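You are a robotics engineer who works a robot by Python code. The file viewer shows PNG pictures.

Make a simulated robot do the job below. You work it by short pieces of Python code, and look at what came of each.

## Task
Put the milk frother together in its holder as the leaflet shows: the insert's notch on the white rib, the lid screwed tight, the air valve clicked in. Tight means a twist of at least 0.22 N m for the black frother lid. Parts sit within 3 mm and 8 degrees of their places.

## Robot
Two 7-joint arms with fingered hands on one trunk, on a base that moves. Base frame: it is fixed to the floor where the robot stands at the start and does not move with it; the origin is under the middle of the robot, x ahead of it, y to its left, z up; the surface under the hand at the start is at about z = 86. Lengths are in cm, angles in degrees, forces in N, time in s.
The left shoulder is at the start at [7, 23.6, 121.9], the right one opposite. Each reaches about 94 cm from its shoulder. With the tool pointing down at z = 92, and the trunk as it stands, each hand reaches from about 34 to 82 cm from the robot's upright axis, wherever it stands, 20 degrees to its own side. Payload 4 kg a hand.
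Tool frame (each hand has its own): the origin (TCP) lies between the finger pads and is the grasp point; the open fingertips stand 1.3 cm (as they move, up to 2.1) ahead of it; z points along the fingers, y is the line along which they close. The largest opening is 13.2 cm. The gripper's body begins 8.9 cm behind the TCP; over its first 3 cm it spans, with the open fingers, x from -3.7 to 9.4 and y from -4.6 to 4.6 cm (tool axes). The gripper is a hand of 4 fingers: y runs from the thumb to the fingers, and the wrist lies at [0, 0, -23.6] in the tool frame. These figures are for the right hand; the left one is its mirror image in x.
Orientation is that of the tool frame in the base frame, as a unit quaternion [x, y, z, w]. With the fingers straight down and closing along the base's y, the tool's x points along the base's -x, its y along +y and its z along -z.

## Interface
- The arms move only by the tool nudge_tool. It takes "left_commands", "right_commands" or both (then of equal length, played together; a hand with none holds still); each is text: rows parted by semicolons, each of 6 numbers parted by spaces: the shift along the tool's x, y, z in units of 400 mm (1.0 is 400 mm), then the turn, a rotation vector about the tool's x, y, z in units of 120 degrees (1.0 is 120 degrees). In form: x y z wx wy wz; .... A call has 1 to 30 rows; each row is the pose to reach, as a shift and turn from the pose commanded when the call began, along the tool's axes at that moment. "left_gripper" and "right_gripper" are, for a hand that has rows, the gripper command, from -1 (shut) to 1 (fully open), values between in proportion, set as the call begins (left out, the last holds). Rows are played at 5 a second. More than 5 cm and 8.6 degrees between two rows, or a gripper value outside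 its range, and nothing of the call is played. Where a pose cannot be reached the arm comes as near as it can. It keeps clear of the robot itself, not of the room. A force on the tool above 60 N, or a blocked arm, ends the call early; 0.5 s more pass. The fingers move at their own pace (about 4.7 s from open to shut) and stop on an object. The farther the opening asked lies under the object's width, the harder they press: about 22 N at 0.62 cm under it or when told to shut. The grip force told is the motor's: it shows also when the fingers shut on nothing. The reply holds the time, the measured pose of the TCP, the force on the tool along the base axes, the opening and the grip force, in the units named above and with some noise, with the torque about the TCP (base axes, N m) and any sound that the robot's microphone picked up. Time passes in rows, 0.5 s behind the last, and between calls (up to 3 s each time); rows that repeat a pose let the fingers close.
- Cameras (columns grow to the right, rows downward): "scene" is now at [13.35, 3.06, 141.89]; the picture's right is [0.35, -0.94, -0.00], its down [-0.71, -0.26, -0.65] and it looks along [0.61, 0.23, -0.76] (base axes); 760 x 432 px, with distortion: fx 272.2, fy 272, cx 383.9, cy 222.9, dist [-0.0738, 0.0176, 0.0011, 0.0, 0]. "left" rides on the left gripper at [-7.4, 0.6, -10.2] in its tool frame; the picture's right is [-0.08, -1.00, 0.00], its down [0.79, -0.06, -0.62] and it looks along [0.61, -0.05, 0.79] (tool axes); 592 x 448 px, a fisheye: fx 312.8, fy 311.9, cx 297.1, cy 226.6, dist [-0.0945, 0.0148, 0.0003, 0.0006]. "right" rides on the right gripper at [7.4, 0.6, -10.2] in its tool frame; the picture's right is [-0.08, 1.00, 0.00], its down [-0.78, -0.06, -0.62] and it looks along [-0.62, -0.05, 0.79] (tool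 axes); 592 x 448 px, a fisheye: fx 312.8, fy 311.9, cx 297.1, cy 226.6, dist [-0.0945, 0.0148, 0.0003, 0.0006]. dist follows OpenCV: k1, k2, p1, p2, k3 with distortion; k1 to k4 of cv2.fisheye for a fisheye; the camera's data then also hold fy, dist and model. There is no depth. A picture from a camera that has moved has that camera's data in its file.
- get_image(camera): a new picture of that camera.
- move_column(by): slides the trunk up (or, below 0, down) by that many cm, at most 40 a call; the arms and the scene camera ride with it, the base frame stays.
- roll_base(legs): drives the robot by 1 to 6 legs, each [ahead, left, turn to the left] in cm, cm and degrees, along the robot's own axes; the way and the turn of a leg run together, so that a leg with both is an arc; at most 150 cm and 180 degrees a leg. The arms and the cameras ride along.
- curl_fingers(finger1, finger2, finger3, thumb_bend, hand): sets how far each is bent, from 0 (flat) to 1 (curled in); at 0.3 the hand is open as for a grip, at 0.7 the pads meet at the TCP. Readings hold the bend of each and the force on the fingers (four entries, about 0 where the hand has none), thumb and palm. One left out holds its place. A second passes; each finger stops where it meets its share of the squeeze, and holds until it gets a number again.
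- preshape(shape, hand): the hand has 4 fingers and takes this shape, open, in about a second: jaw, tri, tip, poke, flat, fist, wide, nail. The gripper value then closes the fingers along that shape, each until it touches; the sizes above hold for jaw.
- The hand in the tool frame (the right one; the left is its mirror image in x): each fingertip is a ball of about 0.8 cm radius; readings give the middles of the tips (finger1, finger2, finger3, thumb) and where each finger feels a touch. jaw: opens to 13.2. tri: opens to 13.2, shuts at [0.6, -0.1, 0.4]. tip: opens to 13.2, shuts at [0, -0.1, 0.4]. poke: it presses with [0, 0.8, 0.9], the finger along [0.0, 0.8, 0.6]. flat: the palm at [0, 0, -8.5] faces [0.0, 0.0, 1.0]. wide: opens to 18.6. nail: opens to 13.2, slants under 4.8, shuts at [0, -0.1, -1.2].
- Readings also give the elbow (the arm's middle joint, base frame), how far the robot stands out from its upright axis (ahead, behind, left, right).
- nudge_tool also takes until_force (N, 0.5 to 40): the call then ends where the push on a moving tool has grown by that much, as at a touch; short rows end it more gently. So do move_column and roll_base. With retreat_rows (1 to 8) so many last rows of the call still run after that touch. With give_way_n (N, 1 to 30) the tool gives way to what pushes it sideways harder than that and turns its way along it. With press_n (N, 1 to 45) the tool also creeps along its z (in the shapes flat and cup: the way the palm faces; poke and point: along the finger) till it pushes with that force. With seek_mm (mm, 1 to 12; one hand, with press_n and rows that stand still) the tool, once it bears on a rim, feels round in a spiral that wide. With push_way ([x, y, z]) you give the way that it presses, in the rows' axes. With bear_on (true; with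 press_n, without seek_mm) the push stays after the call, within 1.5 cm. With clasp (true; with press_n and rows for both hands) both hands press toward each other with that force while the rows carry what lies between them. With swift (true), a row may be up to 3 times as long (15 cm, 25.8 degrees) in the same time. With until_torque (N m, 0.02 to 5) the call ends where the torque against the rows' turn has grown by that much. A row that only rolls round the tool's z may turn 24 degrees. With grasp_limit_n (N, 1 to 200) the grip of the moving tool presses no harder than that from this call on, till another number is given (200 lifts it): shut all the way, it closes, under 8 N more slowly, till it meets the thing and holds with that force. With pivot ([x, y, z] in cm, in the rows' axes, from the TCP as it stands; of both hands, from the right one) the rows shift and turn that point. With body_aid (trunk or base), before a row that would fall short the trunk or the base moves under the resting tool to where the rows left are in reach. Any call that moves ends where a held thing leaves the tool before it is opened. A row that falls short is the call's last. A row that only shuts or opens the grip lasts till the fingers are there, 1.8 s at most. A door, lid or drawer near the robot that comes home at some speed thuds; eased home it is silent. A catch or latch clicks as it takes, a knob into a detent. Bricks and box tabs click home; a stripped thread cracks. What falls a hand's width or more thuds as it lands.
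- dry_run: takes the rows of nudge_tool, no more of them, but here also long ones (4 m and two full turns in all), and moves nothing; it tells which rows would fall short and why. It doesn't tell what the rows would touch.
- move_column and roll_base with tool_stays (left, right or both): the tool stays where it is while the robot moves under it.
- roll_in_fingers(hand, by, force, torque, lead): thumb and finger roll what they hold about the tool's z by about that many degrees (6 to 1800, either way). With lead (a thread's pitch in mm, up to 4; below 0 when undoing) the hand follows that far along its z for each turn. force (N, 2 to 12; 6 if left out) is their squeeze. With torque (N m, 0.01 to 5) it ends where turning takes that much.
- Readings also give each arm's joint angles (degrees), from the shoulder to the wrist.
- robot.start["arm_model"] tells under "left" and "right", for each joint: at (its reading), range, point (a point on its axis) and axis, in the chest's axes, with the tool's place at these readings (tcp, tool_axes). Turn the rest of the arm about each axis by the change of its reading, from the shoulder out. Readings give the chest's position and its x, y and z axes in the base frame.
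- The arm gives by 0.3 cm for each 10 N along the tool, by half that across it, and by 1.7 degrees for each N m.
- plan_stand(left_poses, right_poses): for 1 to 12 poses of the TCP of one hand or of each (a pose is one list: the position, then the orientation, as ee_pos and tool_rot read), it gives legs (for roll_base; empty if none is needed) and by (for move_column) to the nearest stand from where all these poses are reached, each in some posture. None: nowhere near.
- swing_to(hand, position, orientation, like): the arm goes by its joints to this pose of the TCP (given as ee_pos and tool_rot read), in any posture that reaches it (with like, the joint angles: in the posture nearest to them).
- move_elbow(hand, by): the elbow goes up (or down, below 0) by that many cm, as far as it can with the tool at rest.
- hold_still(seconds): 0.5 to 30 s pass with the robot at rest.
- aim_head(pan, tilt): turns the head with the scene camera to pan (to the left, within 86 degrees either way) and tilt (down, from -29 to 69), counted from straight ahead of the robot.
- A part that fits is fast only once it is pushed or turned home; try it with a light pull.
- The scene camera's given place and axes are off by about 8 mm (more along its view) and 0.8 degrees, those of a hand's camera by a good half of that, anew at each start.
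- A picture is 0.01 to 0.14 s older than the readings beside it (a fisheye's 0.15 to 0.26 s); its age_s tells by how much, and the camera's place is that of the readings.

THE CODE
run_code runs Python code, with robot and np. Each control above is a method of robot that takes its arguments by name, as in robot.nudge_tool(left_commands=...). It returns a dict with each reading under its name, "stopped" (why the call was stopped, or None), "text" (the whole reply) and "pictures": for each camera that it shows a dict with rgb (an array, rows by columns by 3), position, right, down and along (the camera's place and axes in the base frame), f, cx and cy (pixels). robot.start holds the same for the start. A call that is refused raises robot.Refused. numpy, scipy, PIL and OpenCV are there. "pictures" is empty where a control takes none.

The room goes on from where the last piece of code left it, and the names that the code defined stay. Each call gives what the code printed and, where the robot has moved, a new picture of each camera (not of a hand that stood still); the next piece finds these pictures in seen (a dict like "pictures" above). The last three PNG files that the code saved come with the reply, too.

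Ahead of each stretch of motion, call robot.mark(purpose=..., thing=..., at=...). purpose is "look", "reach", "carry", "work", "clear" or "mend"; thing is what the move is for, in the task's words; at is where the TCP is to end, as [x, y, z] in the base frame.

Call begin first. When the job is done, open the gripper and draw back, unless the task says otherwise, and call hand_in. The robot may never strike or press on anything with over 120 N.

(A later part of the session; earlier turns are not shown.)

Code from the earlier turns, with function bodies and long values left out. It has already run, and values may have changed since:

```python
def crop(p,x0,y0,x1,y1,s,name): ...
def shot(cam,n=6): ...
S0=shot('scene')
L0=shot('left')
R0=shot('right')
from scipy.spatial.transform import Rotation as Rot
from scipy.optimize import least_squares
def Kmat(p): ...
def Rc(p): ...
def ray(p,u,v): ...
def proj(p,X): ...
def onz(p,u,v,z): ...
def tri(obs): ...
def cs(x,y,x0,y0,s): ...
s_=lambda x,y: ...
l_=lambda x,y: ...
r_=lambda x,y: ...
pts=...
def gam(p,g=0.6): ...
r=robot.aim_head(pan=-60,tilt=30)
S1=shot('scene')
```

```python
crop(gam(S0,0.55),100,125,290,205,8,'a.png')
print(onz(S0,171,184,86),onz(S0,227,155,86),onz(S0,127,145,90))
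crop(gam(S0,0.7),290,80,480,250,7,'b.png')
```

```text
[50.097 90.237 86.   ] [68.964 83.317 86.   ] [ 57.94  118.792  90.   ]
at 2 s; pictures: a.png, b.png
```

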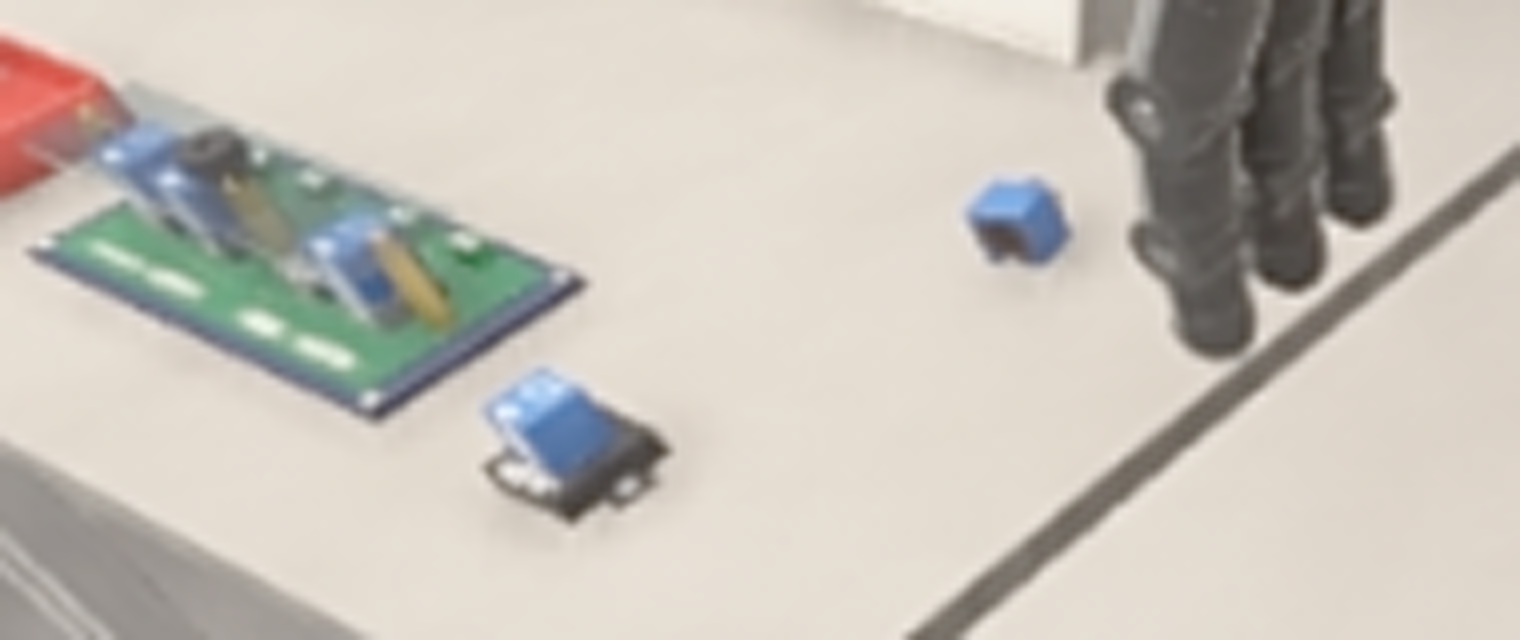

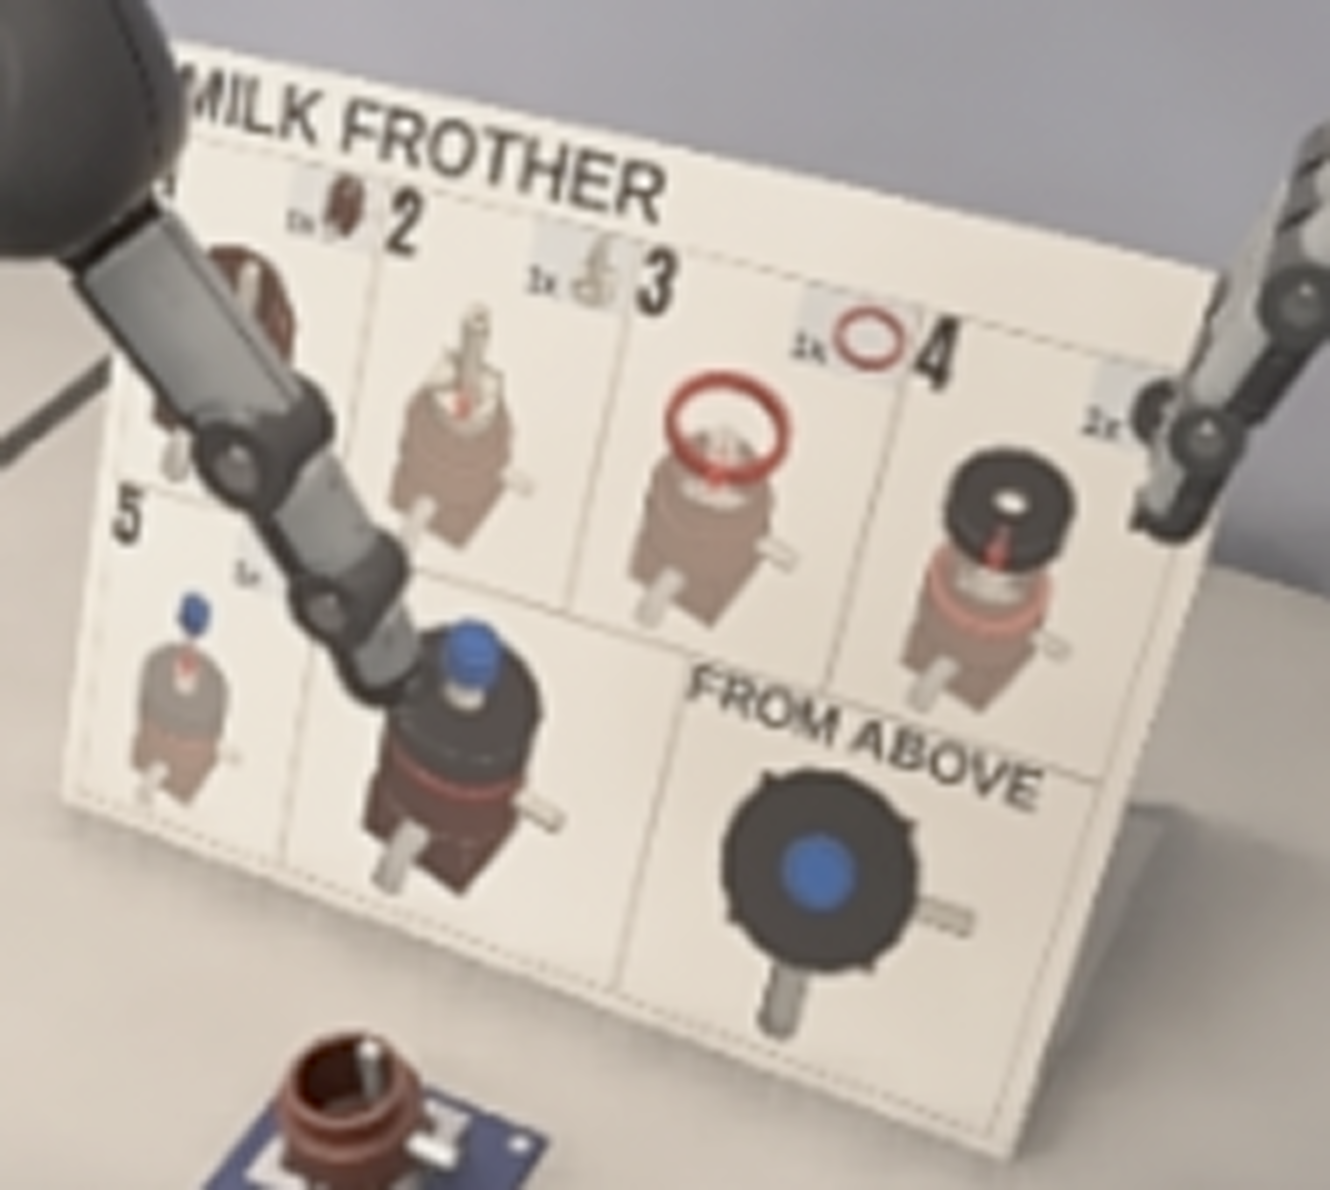

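```python
r=robot.aim_head(pan=62,tilt=33)
S2=shot('scene')
crop(S2,0,0,760,432,2,'a.png')
```

```text
at 4 s; pictures: scene, a.png
```

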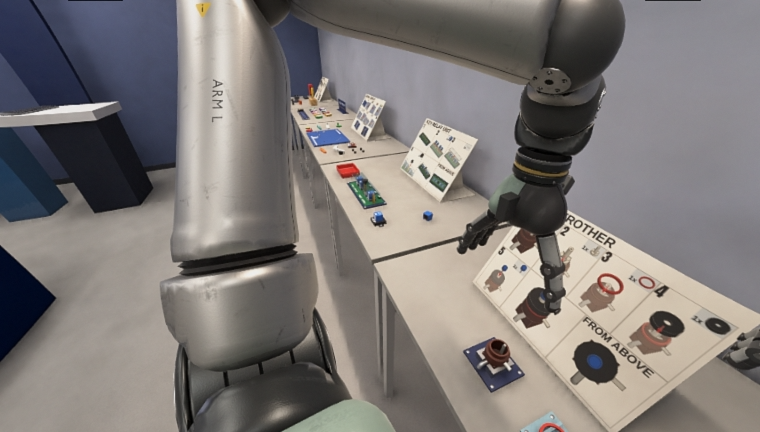

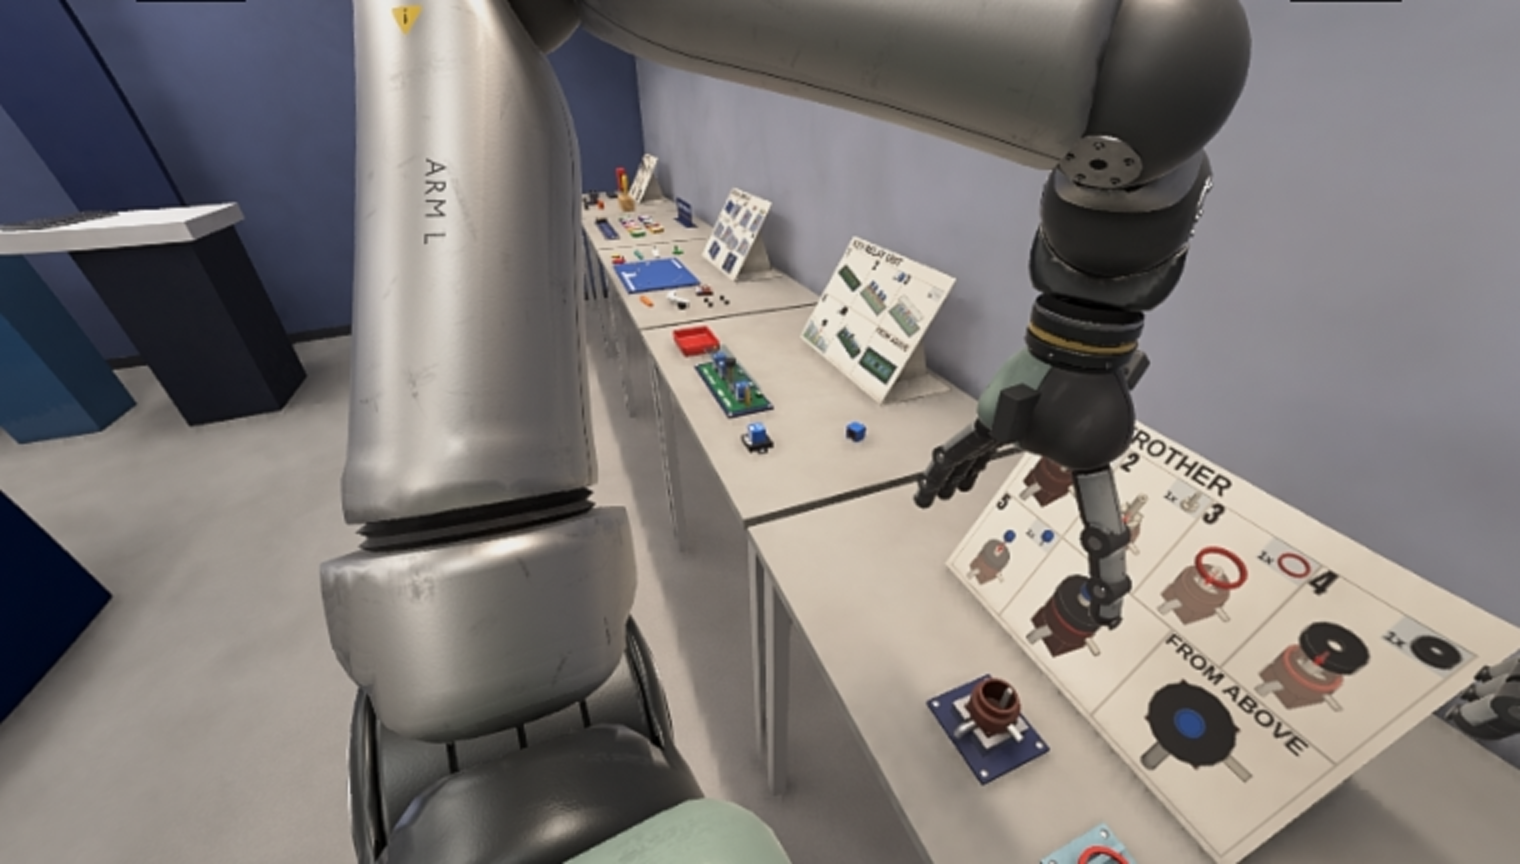

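```python
bl=onz(S0,299,194,86.3);br=onz(S0,434,245,86.3)
e=(bl-br)/np.linalg.norm(bl-br); n=np.array([e[1],-e[0],0])
def f(x):
    o=n*x[0]+[0,0,x[1]]
    return np.r_[proj(S0,br+o)[0]-[464,119],proj(R0,br+o)[0]-[380,330],proj(S0,bl+o*x[2])[0]-[306,129]]
s=least_squares(f,[15,25,.7]);print(s.x,s.fun,bl,br,n)

AM=robot.start['arm_model']
R00=np.diag([-1.,1,-1])
def Rdown(psi): return Rot.from_euler('z',psi,degrees=True).as_matrix()@R00
ST=dict(robot.start); ST.update(r)
CMD={h:(np.array(robot.start[h+'_ee_pos'],float),Rot.from_quat(robot.start[h+'_tool_rot']).as_matrix()) for h in('left','right')}
def meas(h,r=None):
    r=r or ST
    return np.array(r[h+'_ee_pos'],float),Rot.from_quat(r[h+'_tool_rot']).as_matrix()
def rows(h,poses):
    p0,Q0=CMD[h];out=[]
    for p,Q in poses:
        d=Q0.T@(np.array(p)-p0)/40; w=Rot.from_matrix(Q0.T@Q).as_rotvec(degrees=True)/120
        out.append(' '.join('%.5f'%v for v in np.r_[d,w]))
    return '; '.join(out)
def path(h,wps,step=4.0,ang=8.0,ease=True,n=None,start=None):
    # smooth path through waypoints (pos,R); returns list of poses
    P=[start or CMD[h]]+[(np.array(p,float),Q) for p,Q in wps]
    L=[max(np.linalg.norm(b[0]-a[0])/step,np.degrees(Rot.from_matrix(a[1].T@b[1]).magnitude())/ang,1e-6) for a,b in zip(P,P[1:])]
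    C=np.r_[0,np.cumsum(L)];T=C[-1]
    if n is None: n=int(np.ceil(T+(1.0 if ease and T>1.5 else 0)-1e-6))
    n=max(n,1)
    w=np.ones(n)
    if ease and n>=3 and n>=T+1: w[0]=w[-1]=.5
    ss=np.cumsum(w)/w.sum()*T;out=[]
    for s in ss:
        i=min(np.searchsorted(C,s-1e-9)-1,len(L)-1);i=max(i,0);t=min((s-C[i])/L[i],1);a,b=P[i],P[i+1]
        out.append((a[0]+t*(b[0]-a[0]),a[1]@Rot.from_rotvec(t*Rot.from_matrix(a[1].T@b[1]).as_rotvec()).as_matrix()))
    return out
def yaw(Q): return np.degrees(np.arctan2(-Q[0,1],Q[1,1]))
def show(r,hs=('left','right')):
    print('t',r.get('t'),'stopped:',r['stopped'])
    for h in hs:
        p,Q=meas(h,r)
        print(h,'pos',p,'yaw %.1f'%yaw(Q),'z',Q[:,2],'F',r[h+'_ft_force'],'T',r[h+'_ft_torque'],'w',r[h+'_width'],'g',r[h+'_grasp_force'],'\n   ff',r[h+'_finger forces'],'tips',r[h+'_fingertips'],'J',r[h+'_joint angles'])
    known=set(robot.start.keys())
    for k in r:
        if k not in known: print('  ',k,':',r[k])
    for ln in r['text'].split('\n'):
        if ln.split(':')[0] not in r: print('  >',ln)
def go(left=None,right=None,**kw):
    a={}
    if left and right:
        m=max(len(left),len(right)); left=left+[left[-1]]*(m-len(left)); right=right+[right[-1]]*(m-len(right))
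    if left: a['left_commands']=rows('left',left)
    if right: a['right_commands']=rows('right',right)
    r=robot.nudge_tool(**a,**kw); ST.update(r)
    for h,ps in(('left',left),('right',right)):
        if ps:
            if r['stopped'] or 'press_n' in kw or 'give_way_n' in kw or np.linalg.norm(meas(h)[0]-ps[-1][0])>.5: CMD[h]=meas(h)
            else: CMD[h]=ps[-1]
    show(r,[h for h,ps in(('left',left),('right',right)) if ps]); return r
def dry(left=None,right=None):
    a={}
    if left and right:
        m=max(len(left),len(right)); left=left+[left[-1]]*(m-len(left)); right=right+[right[-1]]*(m-len(right))
    if left: a['left_commands']=rows('left',left)
    if right: a['right_commands']=rows('right',right)
    r=robot.dry_run(**a); print(r['text']); return r
pl=path('left',[([52,45,117],Rdown(55)),([66,58,116],Rdown(125))]);print(len(pl))
d=dry(left=pl)
```

```text
[15.635 25.841  0.628] [10.029  3.108  2.725 -0.057  1.82   0.257] [59.975 47.293 86.3  ] [55.542  5.164 86.3  ] [ 0.995 -0.105  0.   ]
17
left hand would fall short: row 11, 12, 13, 14, 15, 16, 17 (row 11: joint 2, 5 at its end (1 is at the shoulder); short by 2.2 cm and 8.0 degrees; another posture of the arm reaches the last pose; with body_aid the robot looks for a place from which the rows are in reach)
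left fingertips at the last pose, as now bent (base frame): [[58.5, 55.6, 115.6], [59.8, 53.7, 115.6], [61.1, 51.8, 115.6], [72.1, 62.3, 115.7]]
at 4 s; pictures: scene
```

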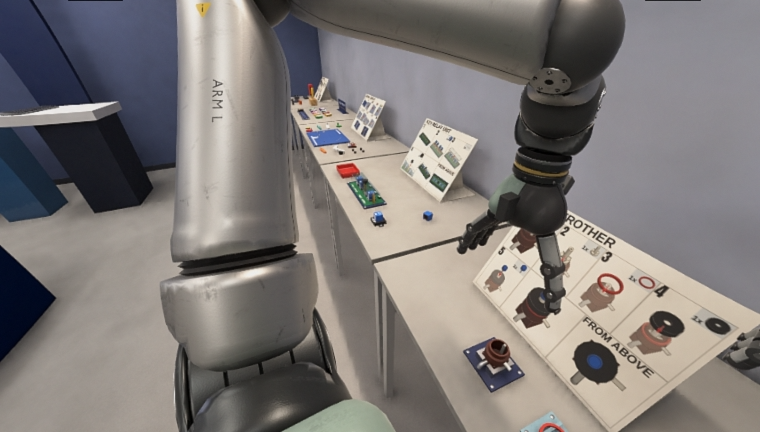

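```python
def chest(): return np.array(ST['chest position'],float),np.array(ST['chest axes'],float).T
def fk(h,q,ch=None,full=False):
    m=AM[h];R=np.eye(3);t=np.zeros(3);pts=[]
    for i in range(7):
        a=np.array(m['axis'][i]);p=np.array(m['point'][i]);pts.append(R@p+t)
        Ri=Rot.from_rotvec(a/np.linalg.norm(a)*np.radians(q[i]-m['at'][i])).as_matrix()
        t=t+R@(p-Ri@p);R=R@Ri
    c,C=ch or chest()
    P=c+C@(R@np.array(m['tcp'])+t);Q=C@R@np.array(m['tool_axes']).T
    if full: return P,Q,np.array([c+C@p for p in pts])
    return P,Q
for h in('left','right'): print(fk(h,ST[h+'_joint angles'],full=True))
def ik(h,p,Q,q0,ch=None,wm=0.02):
    rg=np.array(AM[h]['range']);mid=rg.mean(1);hw=(rg[:,1]-rg[:,0])/2
    def f(q):
        P,R=fk(h,q,ch); return np.r_[P-p,Rot.from_matrix(Q.T@R).as_rotvec()*20,wm*10*((q-mid)/hw)**4]
    s=least_squares(f,np.clip(q0,rg[:,0]+.1,rg[:,1]-.1),bounds=(rg[:,0],rg[:,1]),max_nfev=80)
    return s.x,np.linalg.norm(s.fun[:6]),np.min(np.minimum(s.x-rg[:,0],rg[:,1]-s.x))
def allik(h,p,Q,n=20,ch=None):
    rg=np.array(AM[h]['range']);rs=np.random.RandomState(0);out=[]
    for i in range(n):
        q,e,m=ik(h,np.array(p,float),Q,rs.uniform(rg[:,0],rg[:,1]) if i else np.array(ST[h+'_joint angles']),ch)
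        if e<.3 and not any(np.abs(q-o[0]).max()<12 for o in out): out.append((q,e,m)); print(i,q.round(0),round(m),fk(h,q,ch,True)[2][3].round(0))
    return out
print('L look');allik('left',[66,58,116],Rdown(125))
print('L look low');allik('left',[66,58,104],Rdown(125))
print('L holder');allik('left',[46.8,25.8,96],Rdown(180))
print('R holder');allik('right',[46.8,25.8,96],Rdown(0))
print('R ins');o=allik('right',[44,3.5,91],Rdown(0))
```

```text
(array([ 40.776,  25.825, 116.463]), array([[-1.   , -0.   ,  0.001],
       [-0.   ,  1.   , -0.   ],
       [-0.001, -0.   , -1.   ]]), array([[  7.   ,  16.27 , 121.936],
       [  7.   ,  23.6  , 121.94 ],
       [  8.307,  29.352, 130.536],
       [ 14.108,  41.399, 151.081],
       [ 35.053,  23.528, 144.986],
       [ 40.74 ,  25.833, 140.094],
       [ 40.751,  25.827, 134.594]]))
(array([ 50.917,  -3.967, 118.887]), array([[-1.   ,  0.002,  0.001],
       [ 0.002,  1.   , -0.002],
       [-0.001, -0.002, -1.   ]]), array([[  7.   , -16.18 , 121.935],
       [  7.   , -23.5  , 121.942],
       [ 13.795, -25.048, 129.693],
       [ 30.832, -25.781, 147.299],
       [ 45.414,  -1.659, 147.65 ],
       [ 50.91 ,  -3.92 , 142.517],
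       [ 50.916,  -3.926, 137.017]]))
L look
4 [  99.   29.  -11.   12.   19. -111.  168.] 4 [ 37.  40. 130.]
7 [  99.   31.    2.   13.  -18. -112. -159.] 3 [ 36.  42. 130.]
L look low
4 [  86.   27.  -11.   15.   48. -107.  142.] 8 [ 38.  39. 123.]
7 [  86.   33.   15.   15.  -48. -107. -133.] 8 [ 36.  43. 123.]
L holder
0 [-47. 138.  42. 119. -61.  19.  69.] 9 [ 29.  45. 139.]
12 [ 125.   46. -127.  118.  -70.   16.   67.] 14 [ 29.  47. 135.]
R holder
R ins
0 [ 113.    3. -115.  104.  -61.   16.  101.] 23 [ 40. -22. 134.]
at 4 s; pictures: none, as the robot has not moved
```

```python
crop(gam(L0,.6),490,300,592,420,9,'a.png')
crop(gam(S2,.7),280,65,440,235,7,'b.png')
crop(gam(S2,.7),420,190,560,300,9,'c.png')
print(S2['position'],S1['position'])
print(onz(S1,745,245,80),onz(S1,450,195,80))
```

```text
[ 10.04   8.76 144.48] [ 10.4   -8.49 145.04]
[ -84.991 -172.115   80.   ] [  49.495 -154.245   80.   ]
at 4 s; pictures: a.png, b.png, c.png
```

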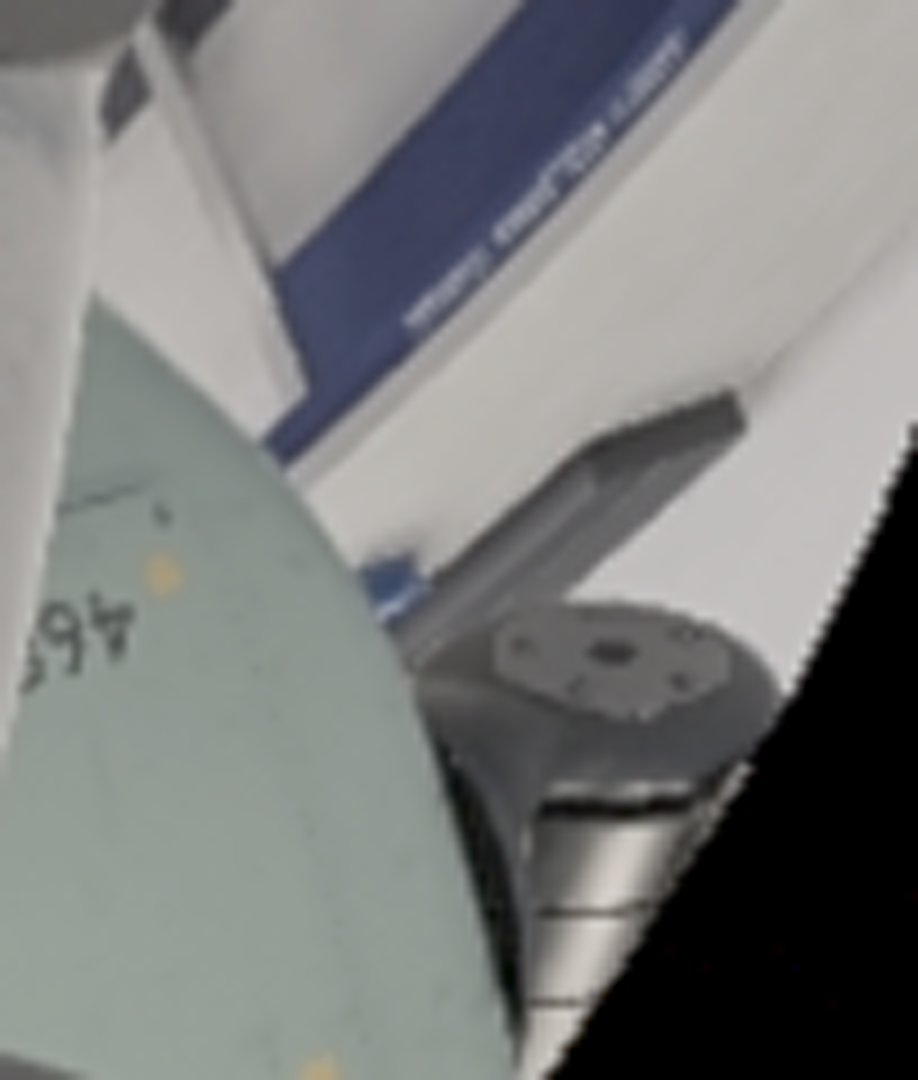

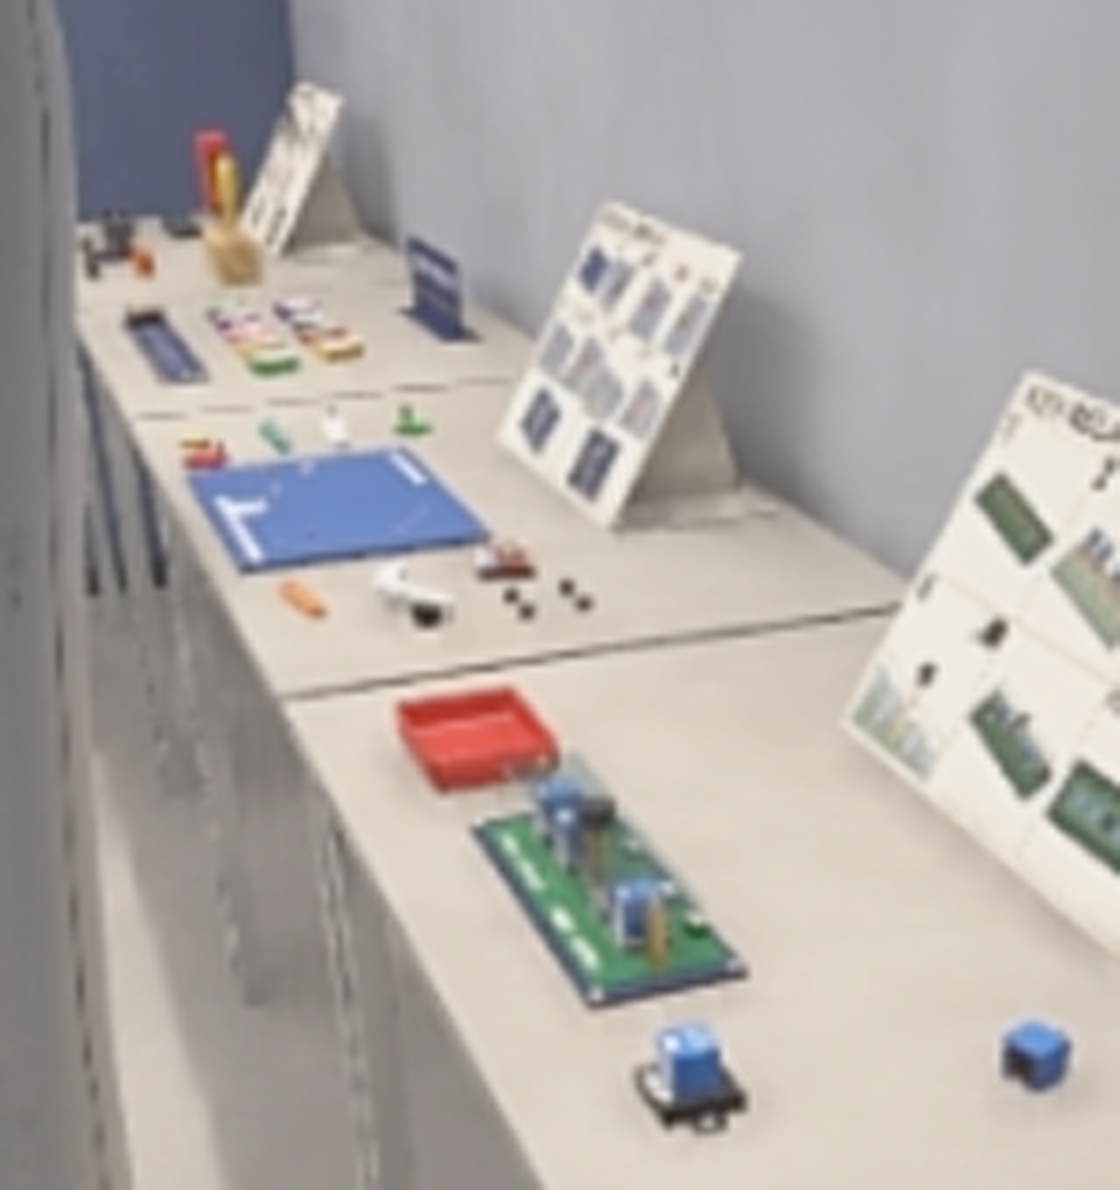

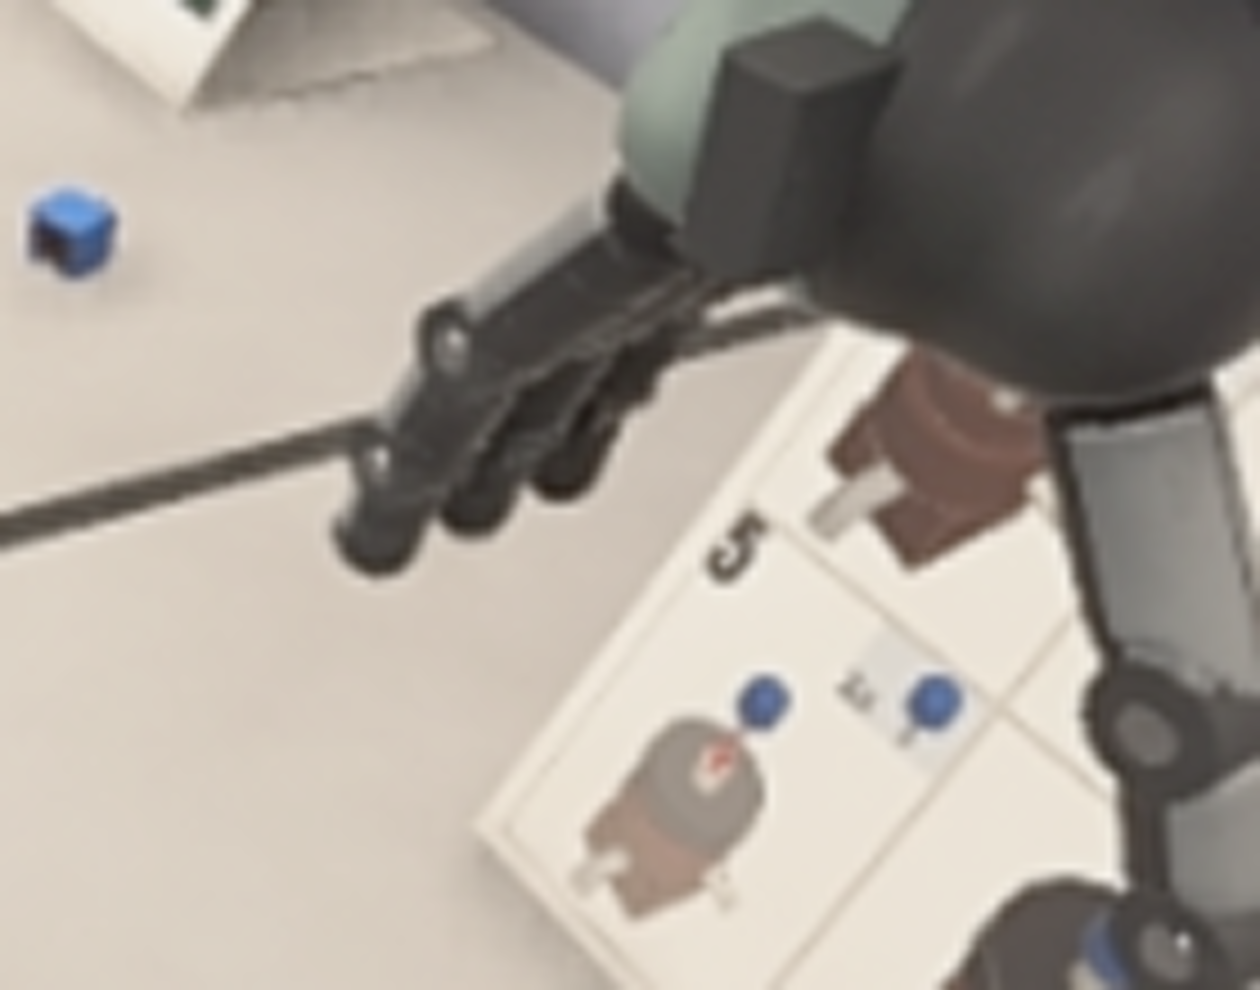

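```python
for d in(20,25,30,35):
  for dz in (0,):
    ch=(np.array([0.36,d,121.9+dz]),np.eye(3));print('d',d,dz)
    for nm,p in(('hold',[46.8,25.8,95]),('holdup',[46.8,25.8,106]),('ins',[44,3.5,90]),('valve',[43.5,-2.5,89])):
        q,e,m=ik('right',np.array(p,float),Rdown(0),np.array(ST['right_joint angles']),ch);print('  ',nm,q.round(),round(e,2),round(m),fk('right',q,ch,True)[2][3].round())
    q,e,m=ik('left',np.array([47,45,95.]),Rdown(90),np.array(ST['left_joint angles']),ch);print('   L',q.round(),round(e,2),round(m),fk('left',q,ch,True)[2][3].round())
```

```text
d 20 0
   hold [ 117.   -1. -115.   96.  -62.   24.   97.] 0.0 22 [ 38.  -0. 137.]
   holdup [ 131.   -1. -114.   95.  -62.   39.   96.] 0.0 22 [ 34.  -0. 144.]
   ins [ 113.   35. -121.  121.  -66.    8.   83.] 0.0 18 [ 35. -21. 132.]
   valve [ 113.   45. -123.  123.  -68.    5.   75.] 0.0 16 [ 32. -26. 131.]
   L [-50. 139.  43. 118. -60.  18. -20.] 0.0 8 [ 29.  65. 138.]
d 25 0
   hold [ 118.    6. -116.  103.  -62.   22.   96.] 0.0 22 [ 38.   0. 137.]
   holdup [ 132.    7. -115.  102.  -62.   37.   95.] 0.0 22 [ 34.  -0. 144.]
   ins [ 114.   43. -123.  122.  -68.    7.   76.] 0.0 16 [ 33. -20. 132.]
   valve [ 114.   53. -124.  122.  -70.    4.   66.] 0.0 14 [ 29. -25. 130.]
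   L [-54. 144.  50. 118. -62.  18. -14.] 0.01 3 [ 32.  67. 138.]
d 30 0
   hold [ 119.   14. -118.  109.  -62.   20.   93.] 0.0 22 [ 38.   1. 137.]
   holdup [ 133.   14. -117.  107.  -63.   36.   92.] 0.0 21 [ 33.   0. 145.]
   ins [ 115.   51. -124.  122.  -70.    6.   68.] 0.0 14 [ 29. -19. 131.]
   valve [ 115.   60. -125.  120.  -73.    4.   57.] 0.0 11 [ 25. -23. 129.]
   L [-65. 147.  65. 115. -71.  15. -10.] 0.02 0 [ 35.  70. 134.]
d 35 0
   hold [ 119.   22. -119.  113.  -63.   18.   88.] 0.0 21 [ 37.   1. 137.]
   holdup [ 135.   21. -119.  112.  -65.   34.   87.] 0.0 19 [ 32.   1. 144.]
   ins [ 117.   58. -126.  120.  -72.    6.   59.] 0.0 12 [ 26. -17. 130.]
   valve [ 116.   67. -126.  117.  -75.    4.   47.] 0.0 9 [ 22. -20. 127.]
   L [-66. 147.  68. 117. -68.  13.  -6.] 2.36 0 [ 36.  75. 133.]
at 4 s; pictures: none, as the robot has not moved
```

```python
robot.mark(purpose="reach",thing="insert",at=[51.3,18.2,118.7])
r=robot.aim_head(pan=3,tilt=50)
r=robot.roll_base(legs=[[0,22,0]]);ST.update(r);show(r);print(r['robot x, y, heading'],r['chest position'],r['chest axes'])
for h in CMD: CMD[h]=meas(h)
S3=shot('scene');L1=shot('left');R1=shot('right');ST1=dict(ST)
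crop(S3,0,0,760,432,2,'a.png')
```

```text
t 8.4 stopped: None
left pos [ 41.1   48.04 116.23] yaw 0.1 z [-0.002 -0.002 -1.   ] F [0.0, 0.4, -0.3] T [0.01, -0.02, -0.01] w 13.17 g 0.1 
   ff [0.0, 0.0, 0.1, 0.0, 0.0, 0.0] tips [[-2.36, 7.39, 0.48], [-0.02, 7.44, 0.55], [2.43, 7.39, 0.57], [-0.02, -7.55, 0.41]] J [-8.7, 146.4, 31.7, 122.2, -60.6, 51.4, -112.0]
right pos [ 51.15  18.26 118.8 ] yaw 0.0 z [-0.002 -0.004 -1.   ] F [-0.2, -1.0, -0.1] T [0.02, 0.02, -0.03] w 13.2 g 0.0 
   ff [0.0, 0.0, 0.0, 0.1, 0.0, 0.0] tips [[2.28, 7.38, 0.5], [-0.01, 7.39, 0.45], [-2.35, 7.47, 0.49], [-0.03, -7.47, 0.44]] J [138.8, 8.5, -113.0, 83.7, -83.8, 49.1, 67.8]
[0.05, 21.81, 0.2] [0.37, 22.34, 121.87] [[1.0, 0.0015, -0.0029], [-0.0015, 1.0, -0.0012], [0.0029, 0.0012, 1.0]]
at 8 s; pictures: scene, right, left, a.png
```

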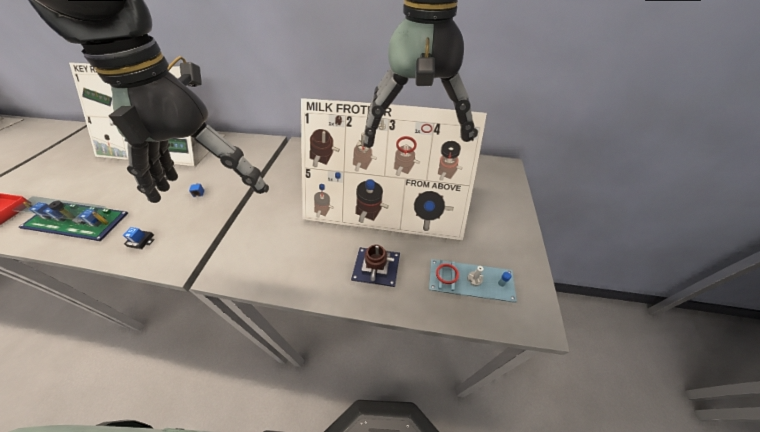

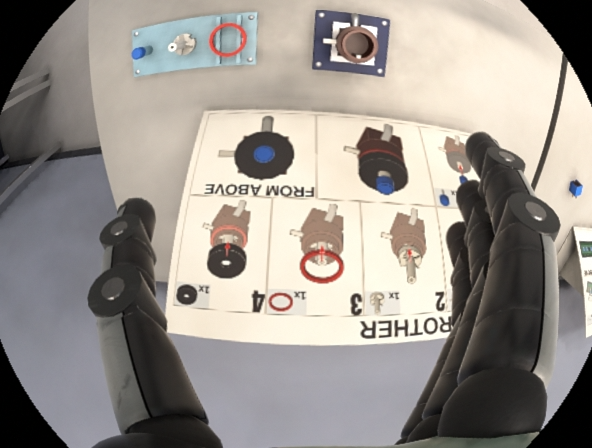

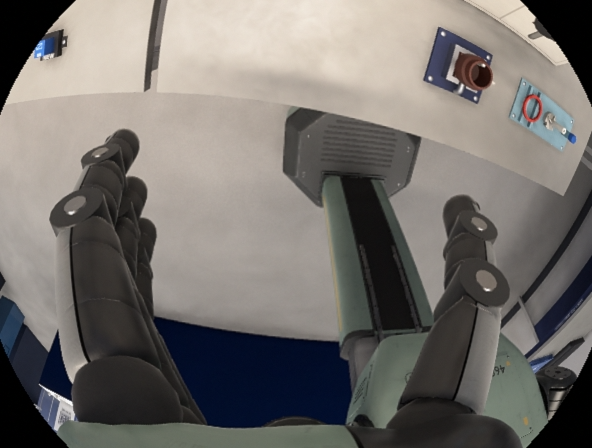

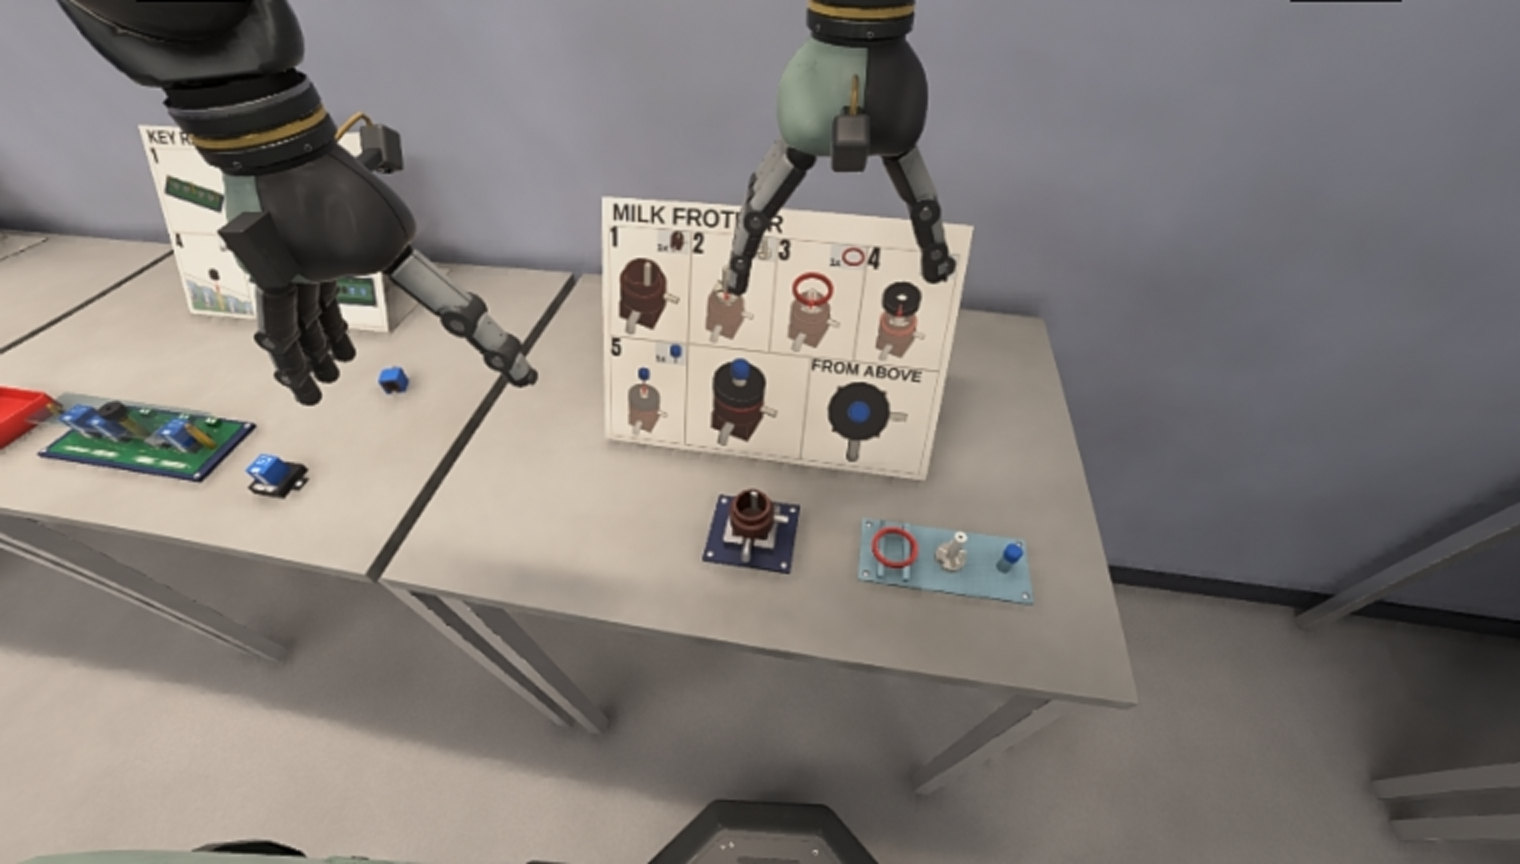

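```python
crop(R1['rgb'][::-1,::-1],592-480,448-350,592-160,448-100,4.5,'a.png')
crop(gam(R1,1.3),120,0,400,90,5.5,'b.png')
crop(S3,295,95,495,245,7,'c.png')
print(tri([(S3,486,113),(R1,166,332),(R0,380,330),(S0,464,119)]))
print(tri([(S3,301,98),(S0,314,87)]))
for u,v in((289,137),(521,159),(568,352),(192,290)):print(onz(S3,u,v,86.3))
```

```text
(array([ 68.786,   4.038, 113.571]), [array([0.2, 0.4]), array([4. , 0.9]), array([13.5, -1.3]), array([7.8, 1.6])])
(array([ 75.766,  45.793, 112.162]), [array([0.1, 1.3]), array([ 0.1, -1.2])])
[99.651 62.522 86.3  ]
[ 91.226 -19.904  86.3  ]
[ 29.158 -12.77   86.3  ]
[37.918 67.679 86.3  ]
at 8 s; pictures: a.png, b.png, c.png
```

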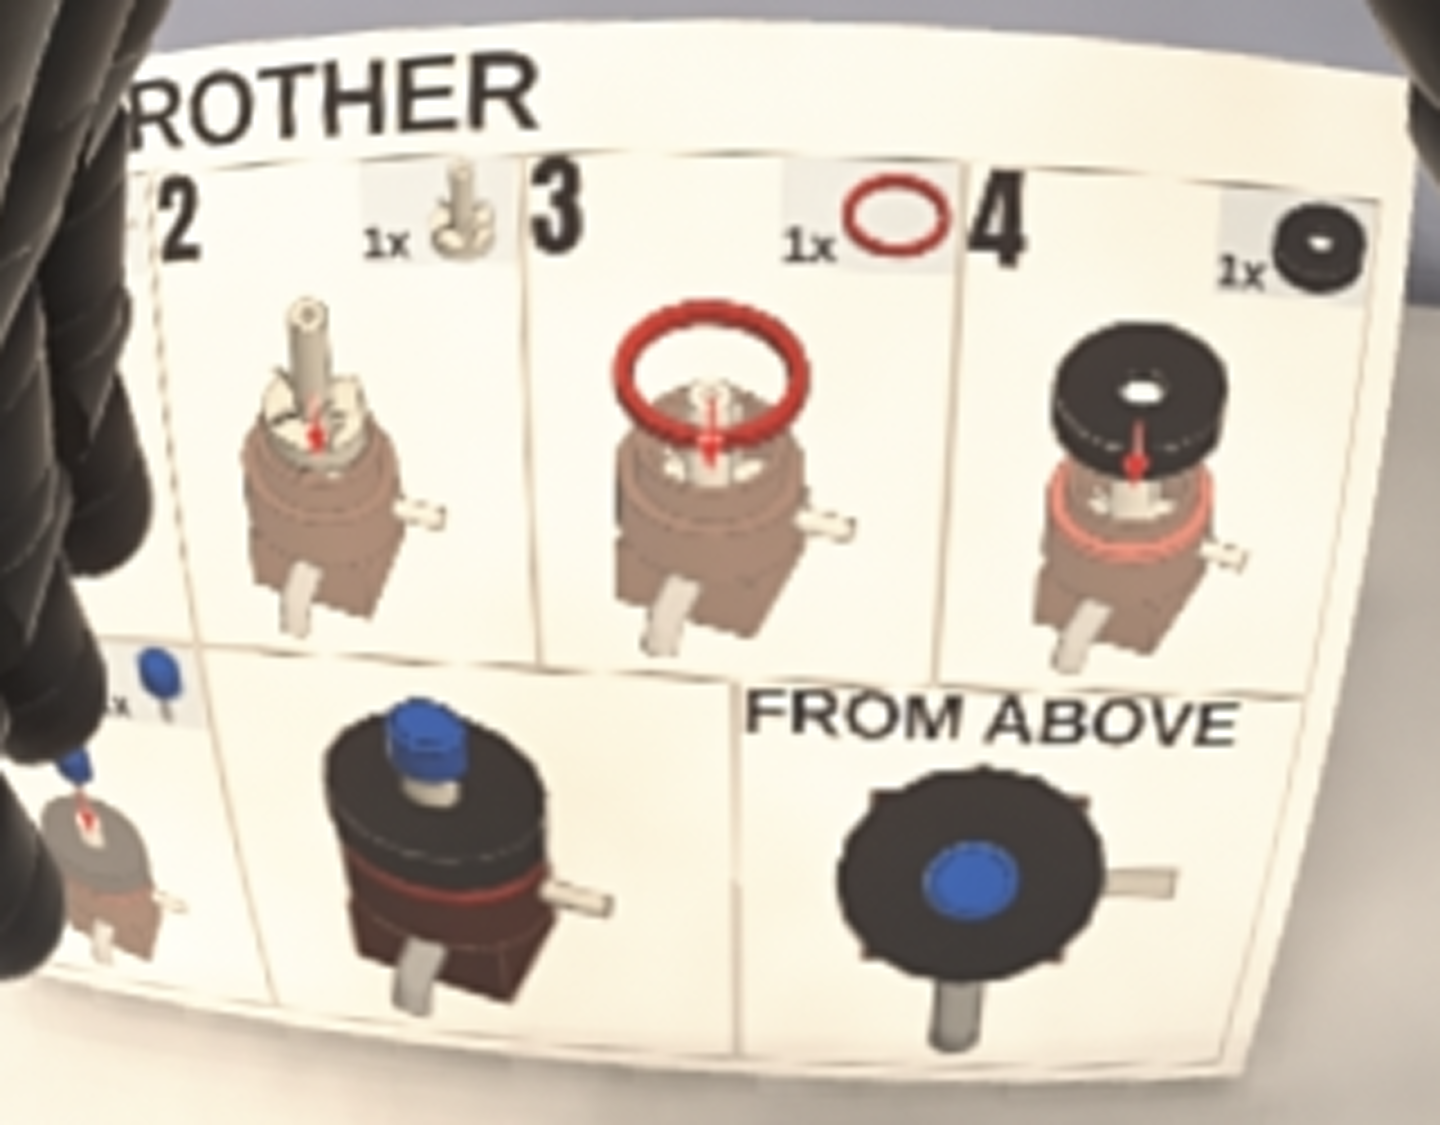

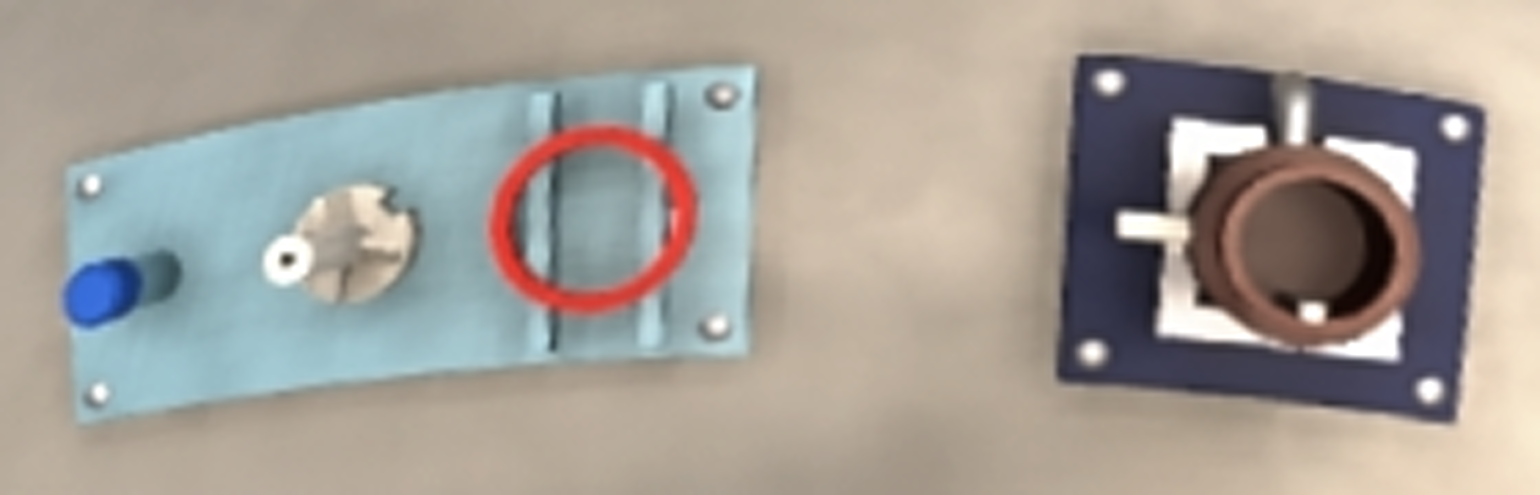

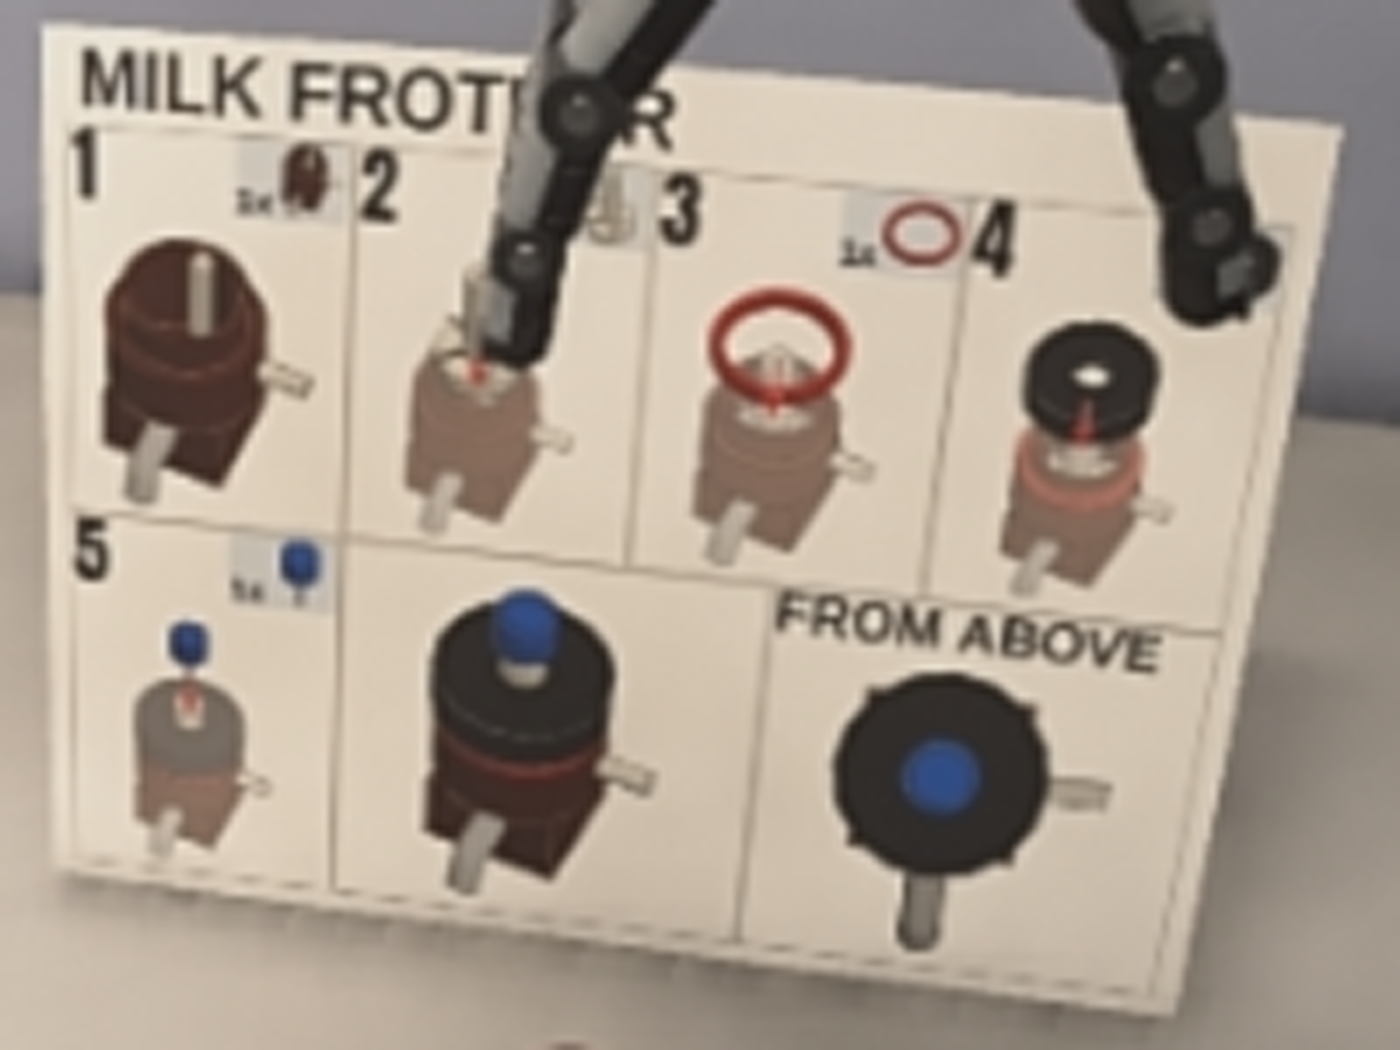

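```python
def Rp(psi,pitch): return Rot.from_euler('y',-pitch,degrees=True).as_matrix()@Rdown(psi)
pl=path('left',[([58,50,121],Rp(0,18)),([76,52,122],Rp(0,35))]);print(len(pl),pl[-1][1][:,2])
d=dry(left=pl)
if 'short' not in d['text']:
    robot.mark(purpose="look",thing="black frother lid",at=[76,52,122])
    go(left=pl); L2=shot('left'); ST2=dict(ST)
    crop(L2,0,0,592,448,2.5,'a.png')
```

```text
10 [ 0.574  0.    -0.819]
every row is in reach
left fingertips at the last pose, as now bent (base frame): [[78.0, 59.3, 123.1], [76.1, 59.3, 121.8], [74.2, 59.3, 120.4], [76.1, 44.3, 121.8]]
t 11.6 stopped: None
left pos [ 75.65  52.01 122.39] yaw 0.1 z [ 0.574 -0.001 -0.819] F [-0.2, 0.0, 0.7] T [-0.02, 0.02, 0.01] w 13.18 g 0.1 
   ff [0.1, 0.0, 0.1, 0.0, 0.0, 0.0] tips [[-2.36, 7.39, 0.48], [-0.02, 7.44, 0.55], [2.43, 7.39, 0.57], [-0.02, -7.55, 0.41]] J [-61.7, 146.1, 89.2, 61.9, -83.2, -2.9, -152.1]
   left joints allow a turn about the tool's z of : [20.0, -320.0]
at 12 s; pictures: scene, left, a.png
```

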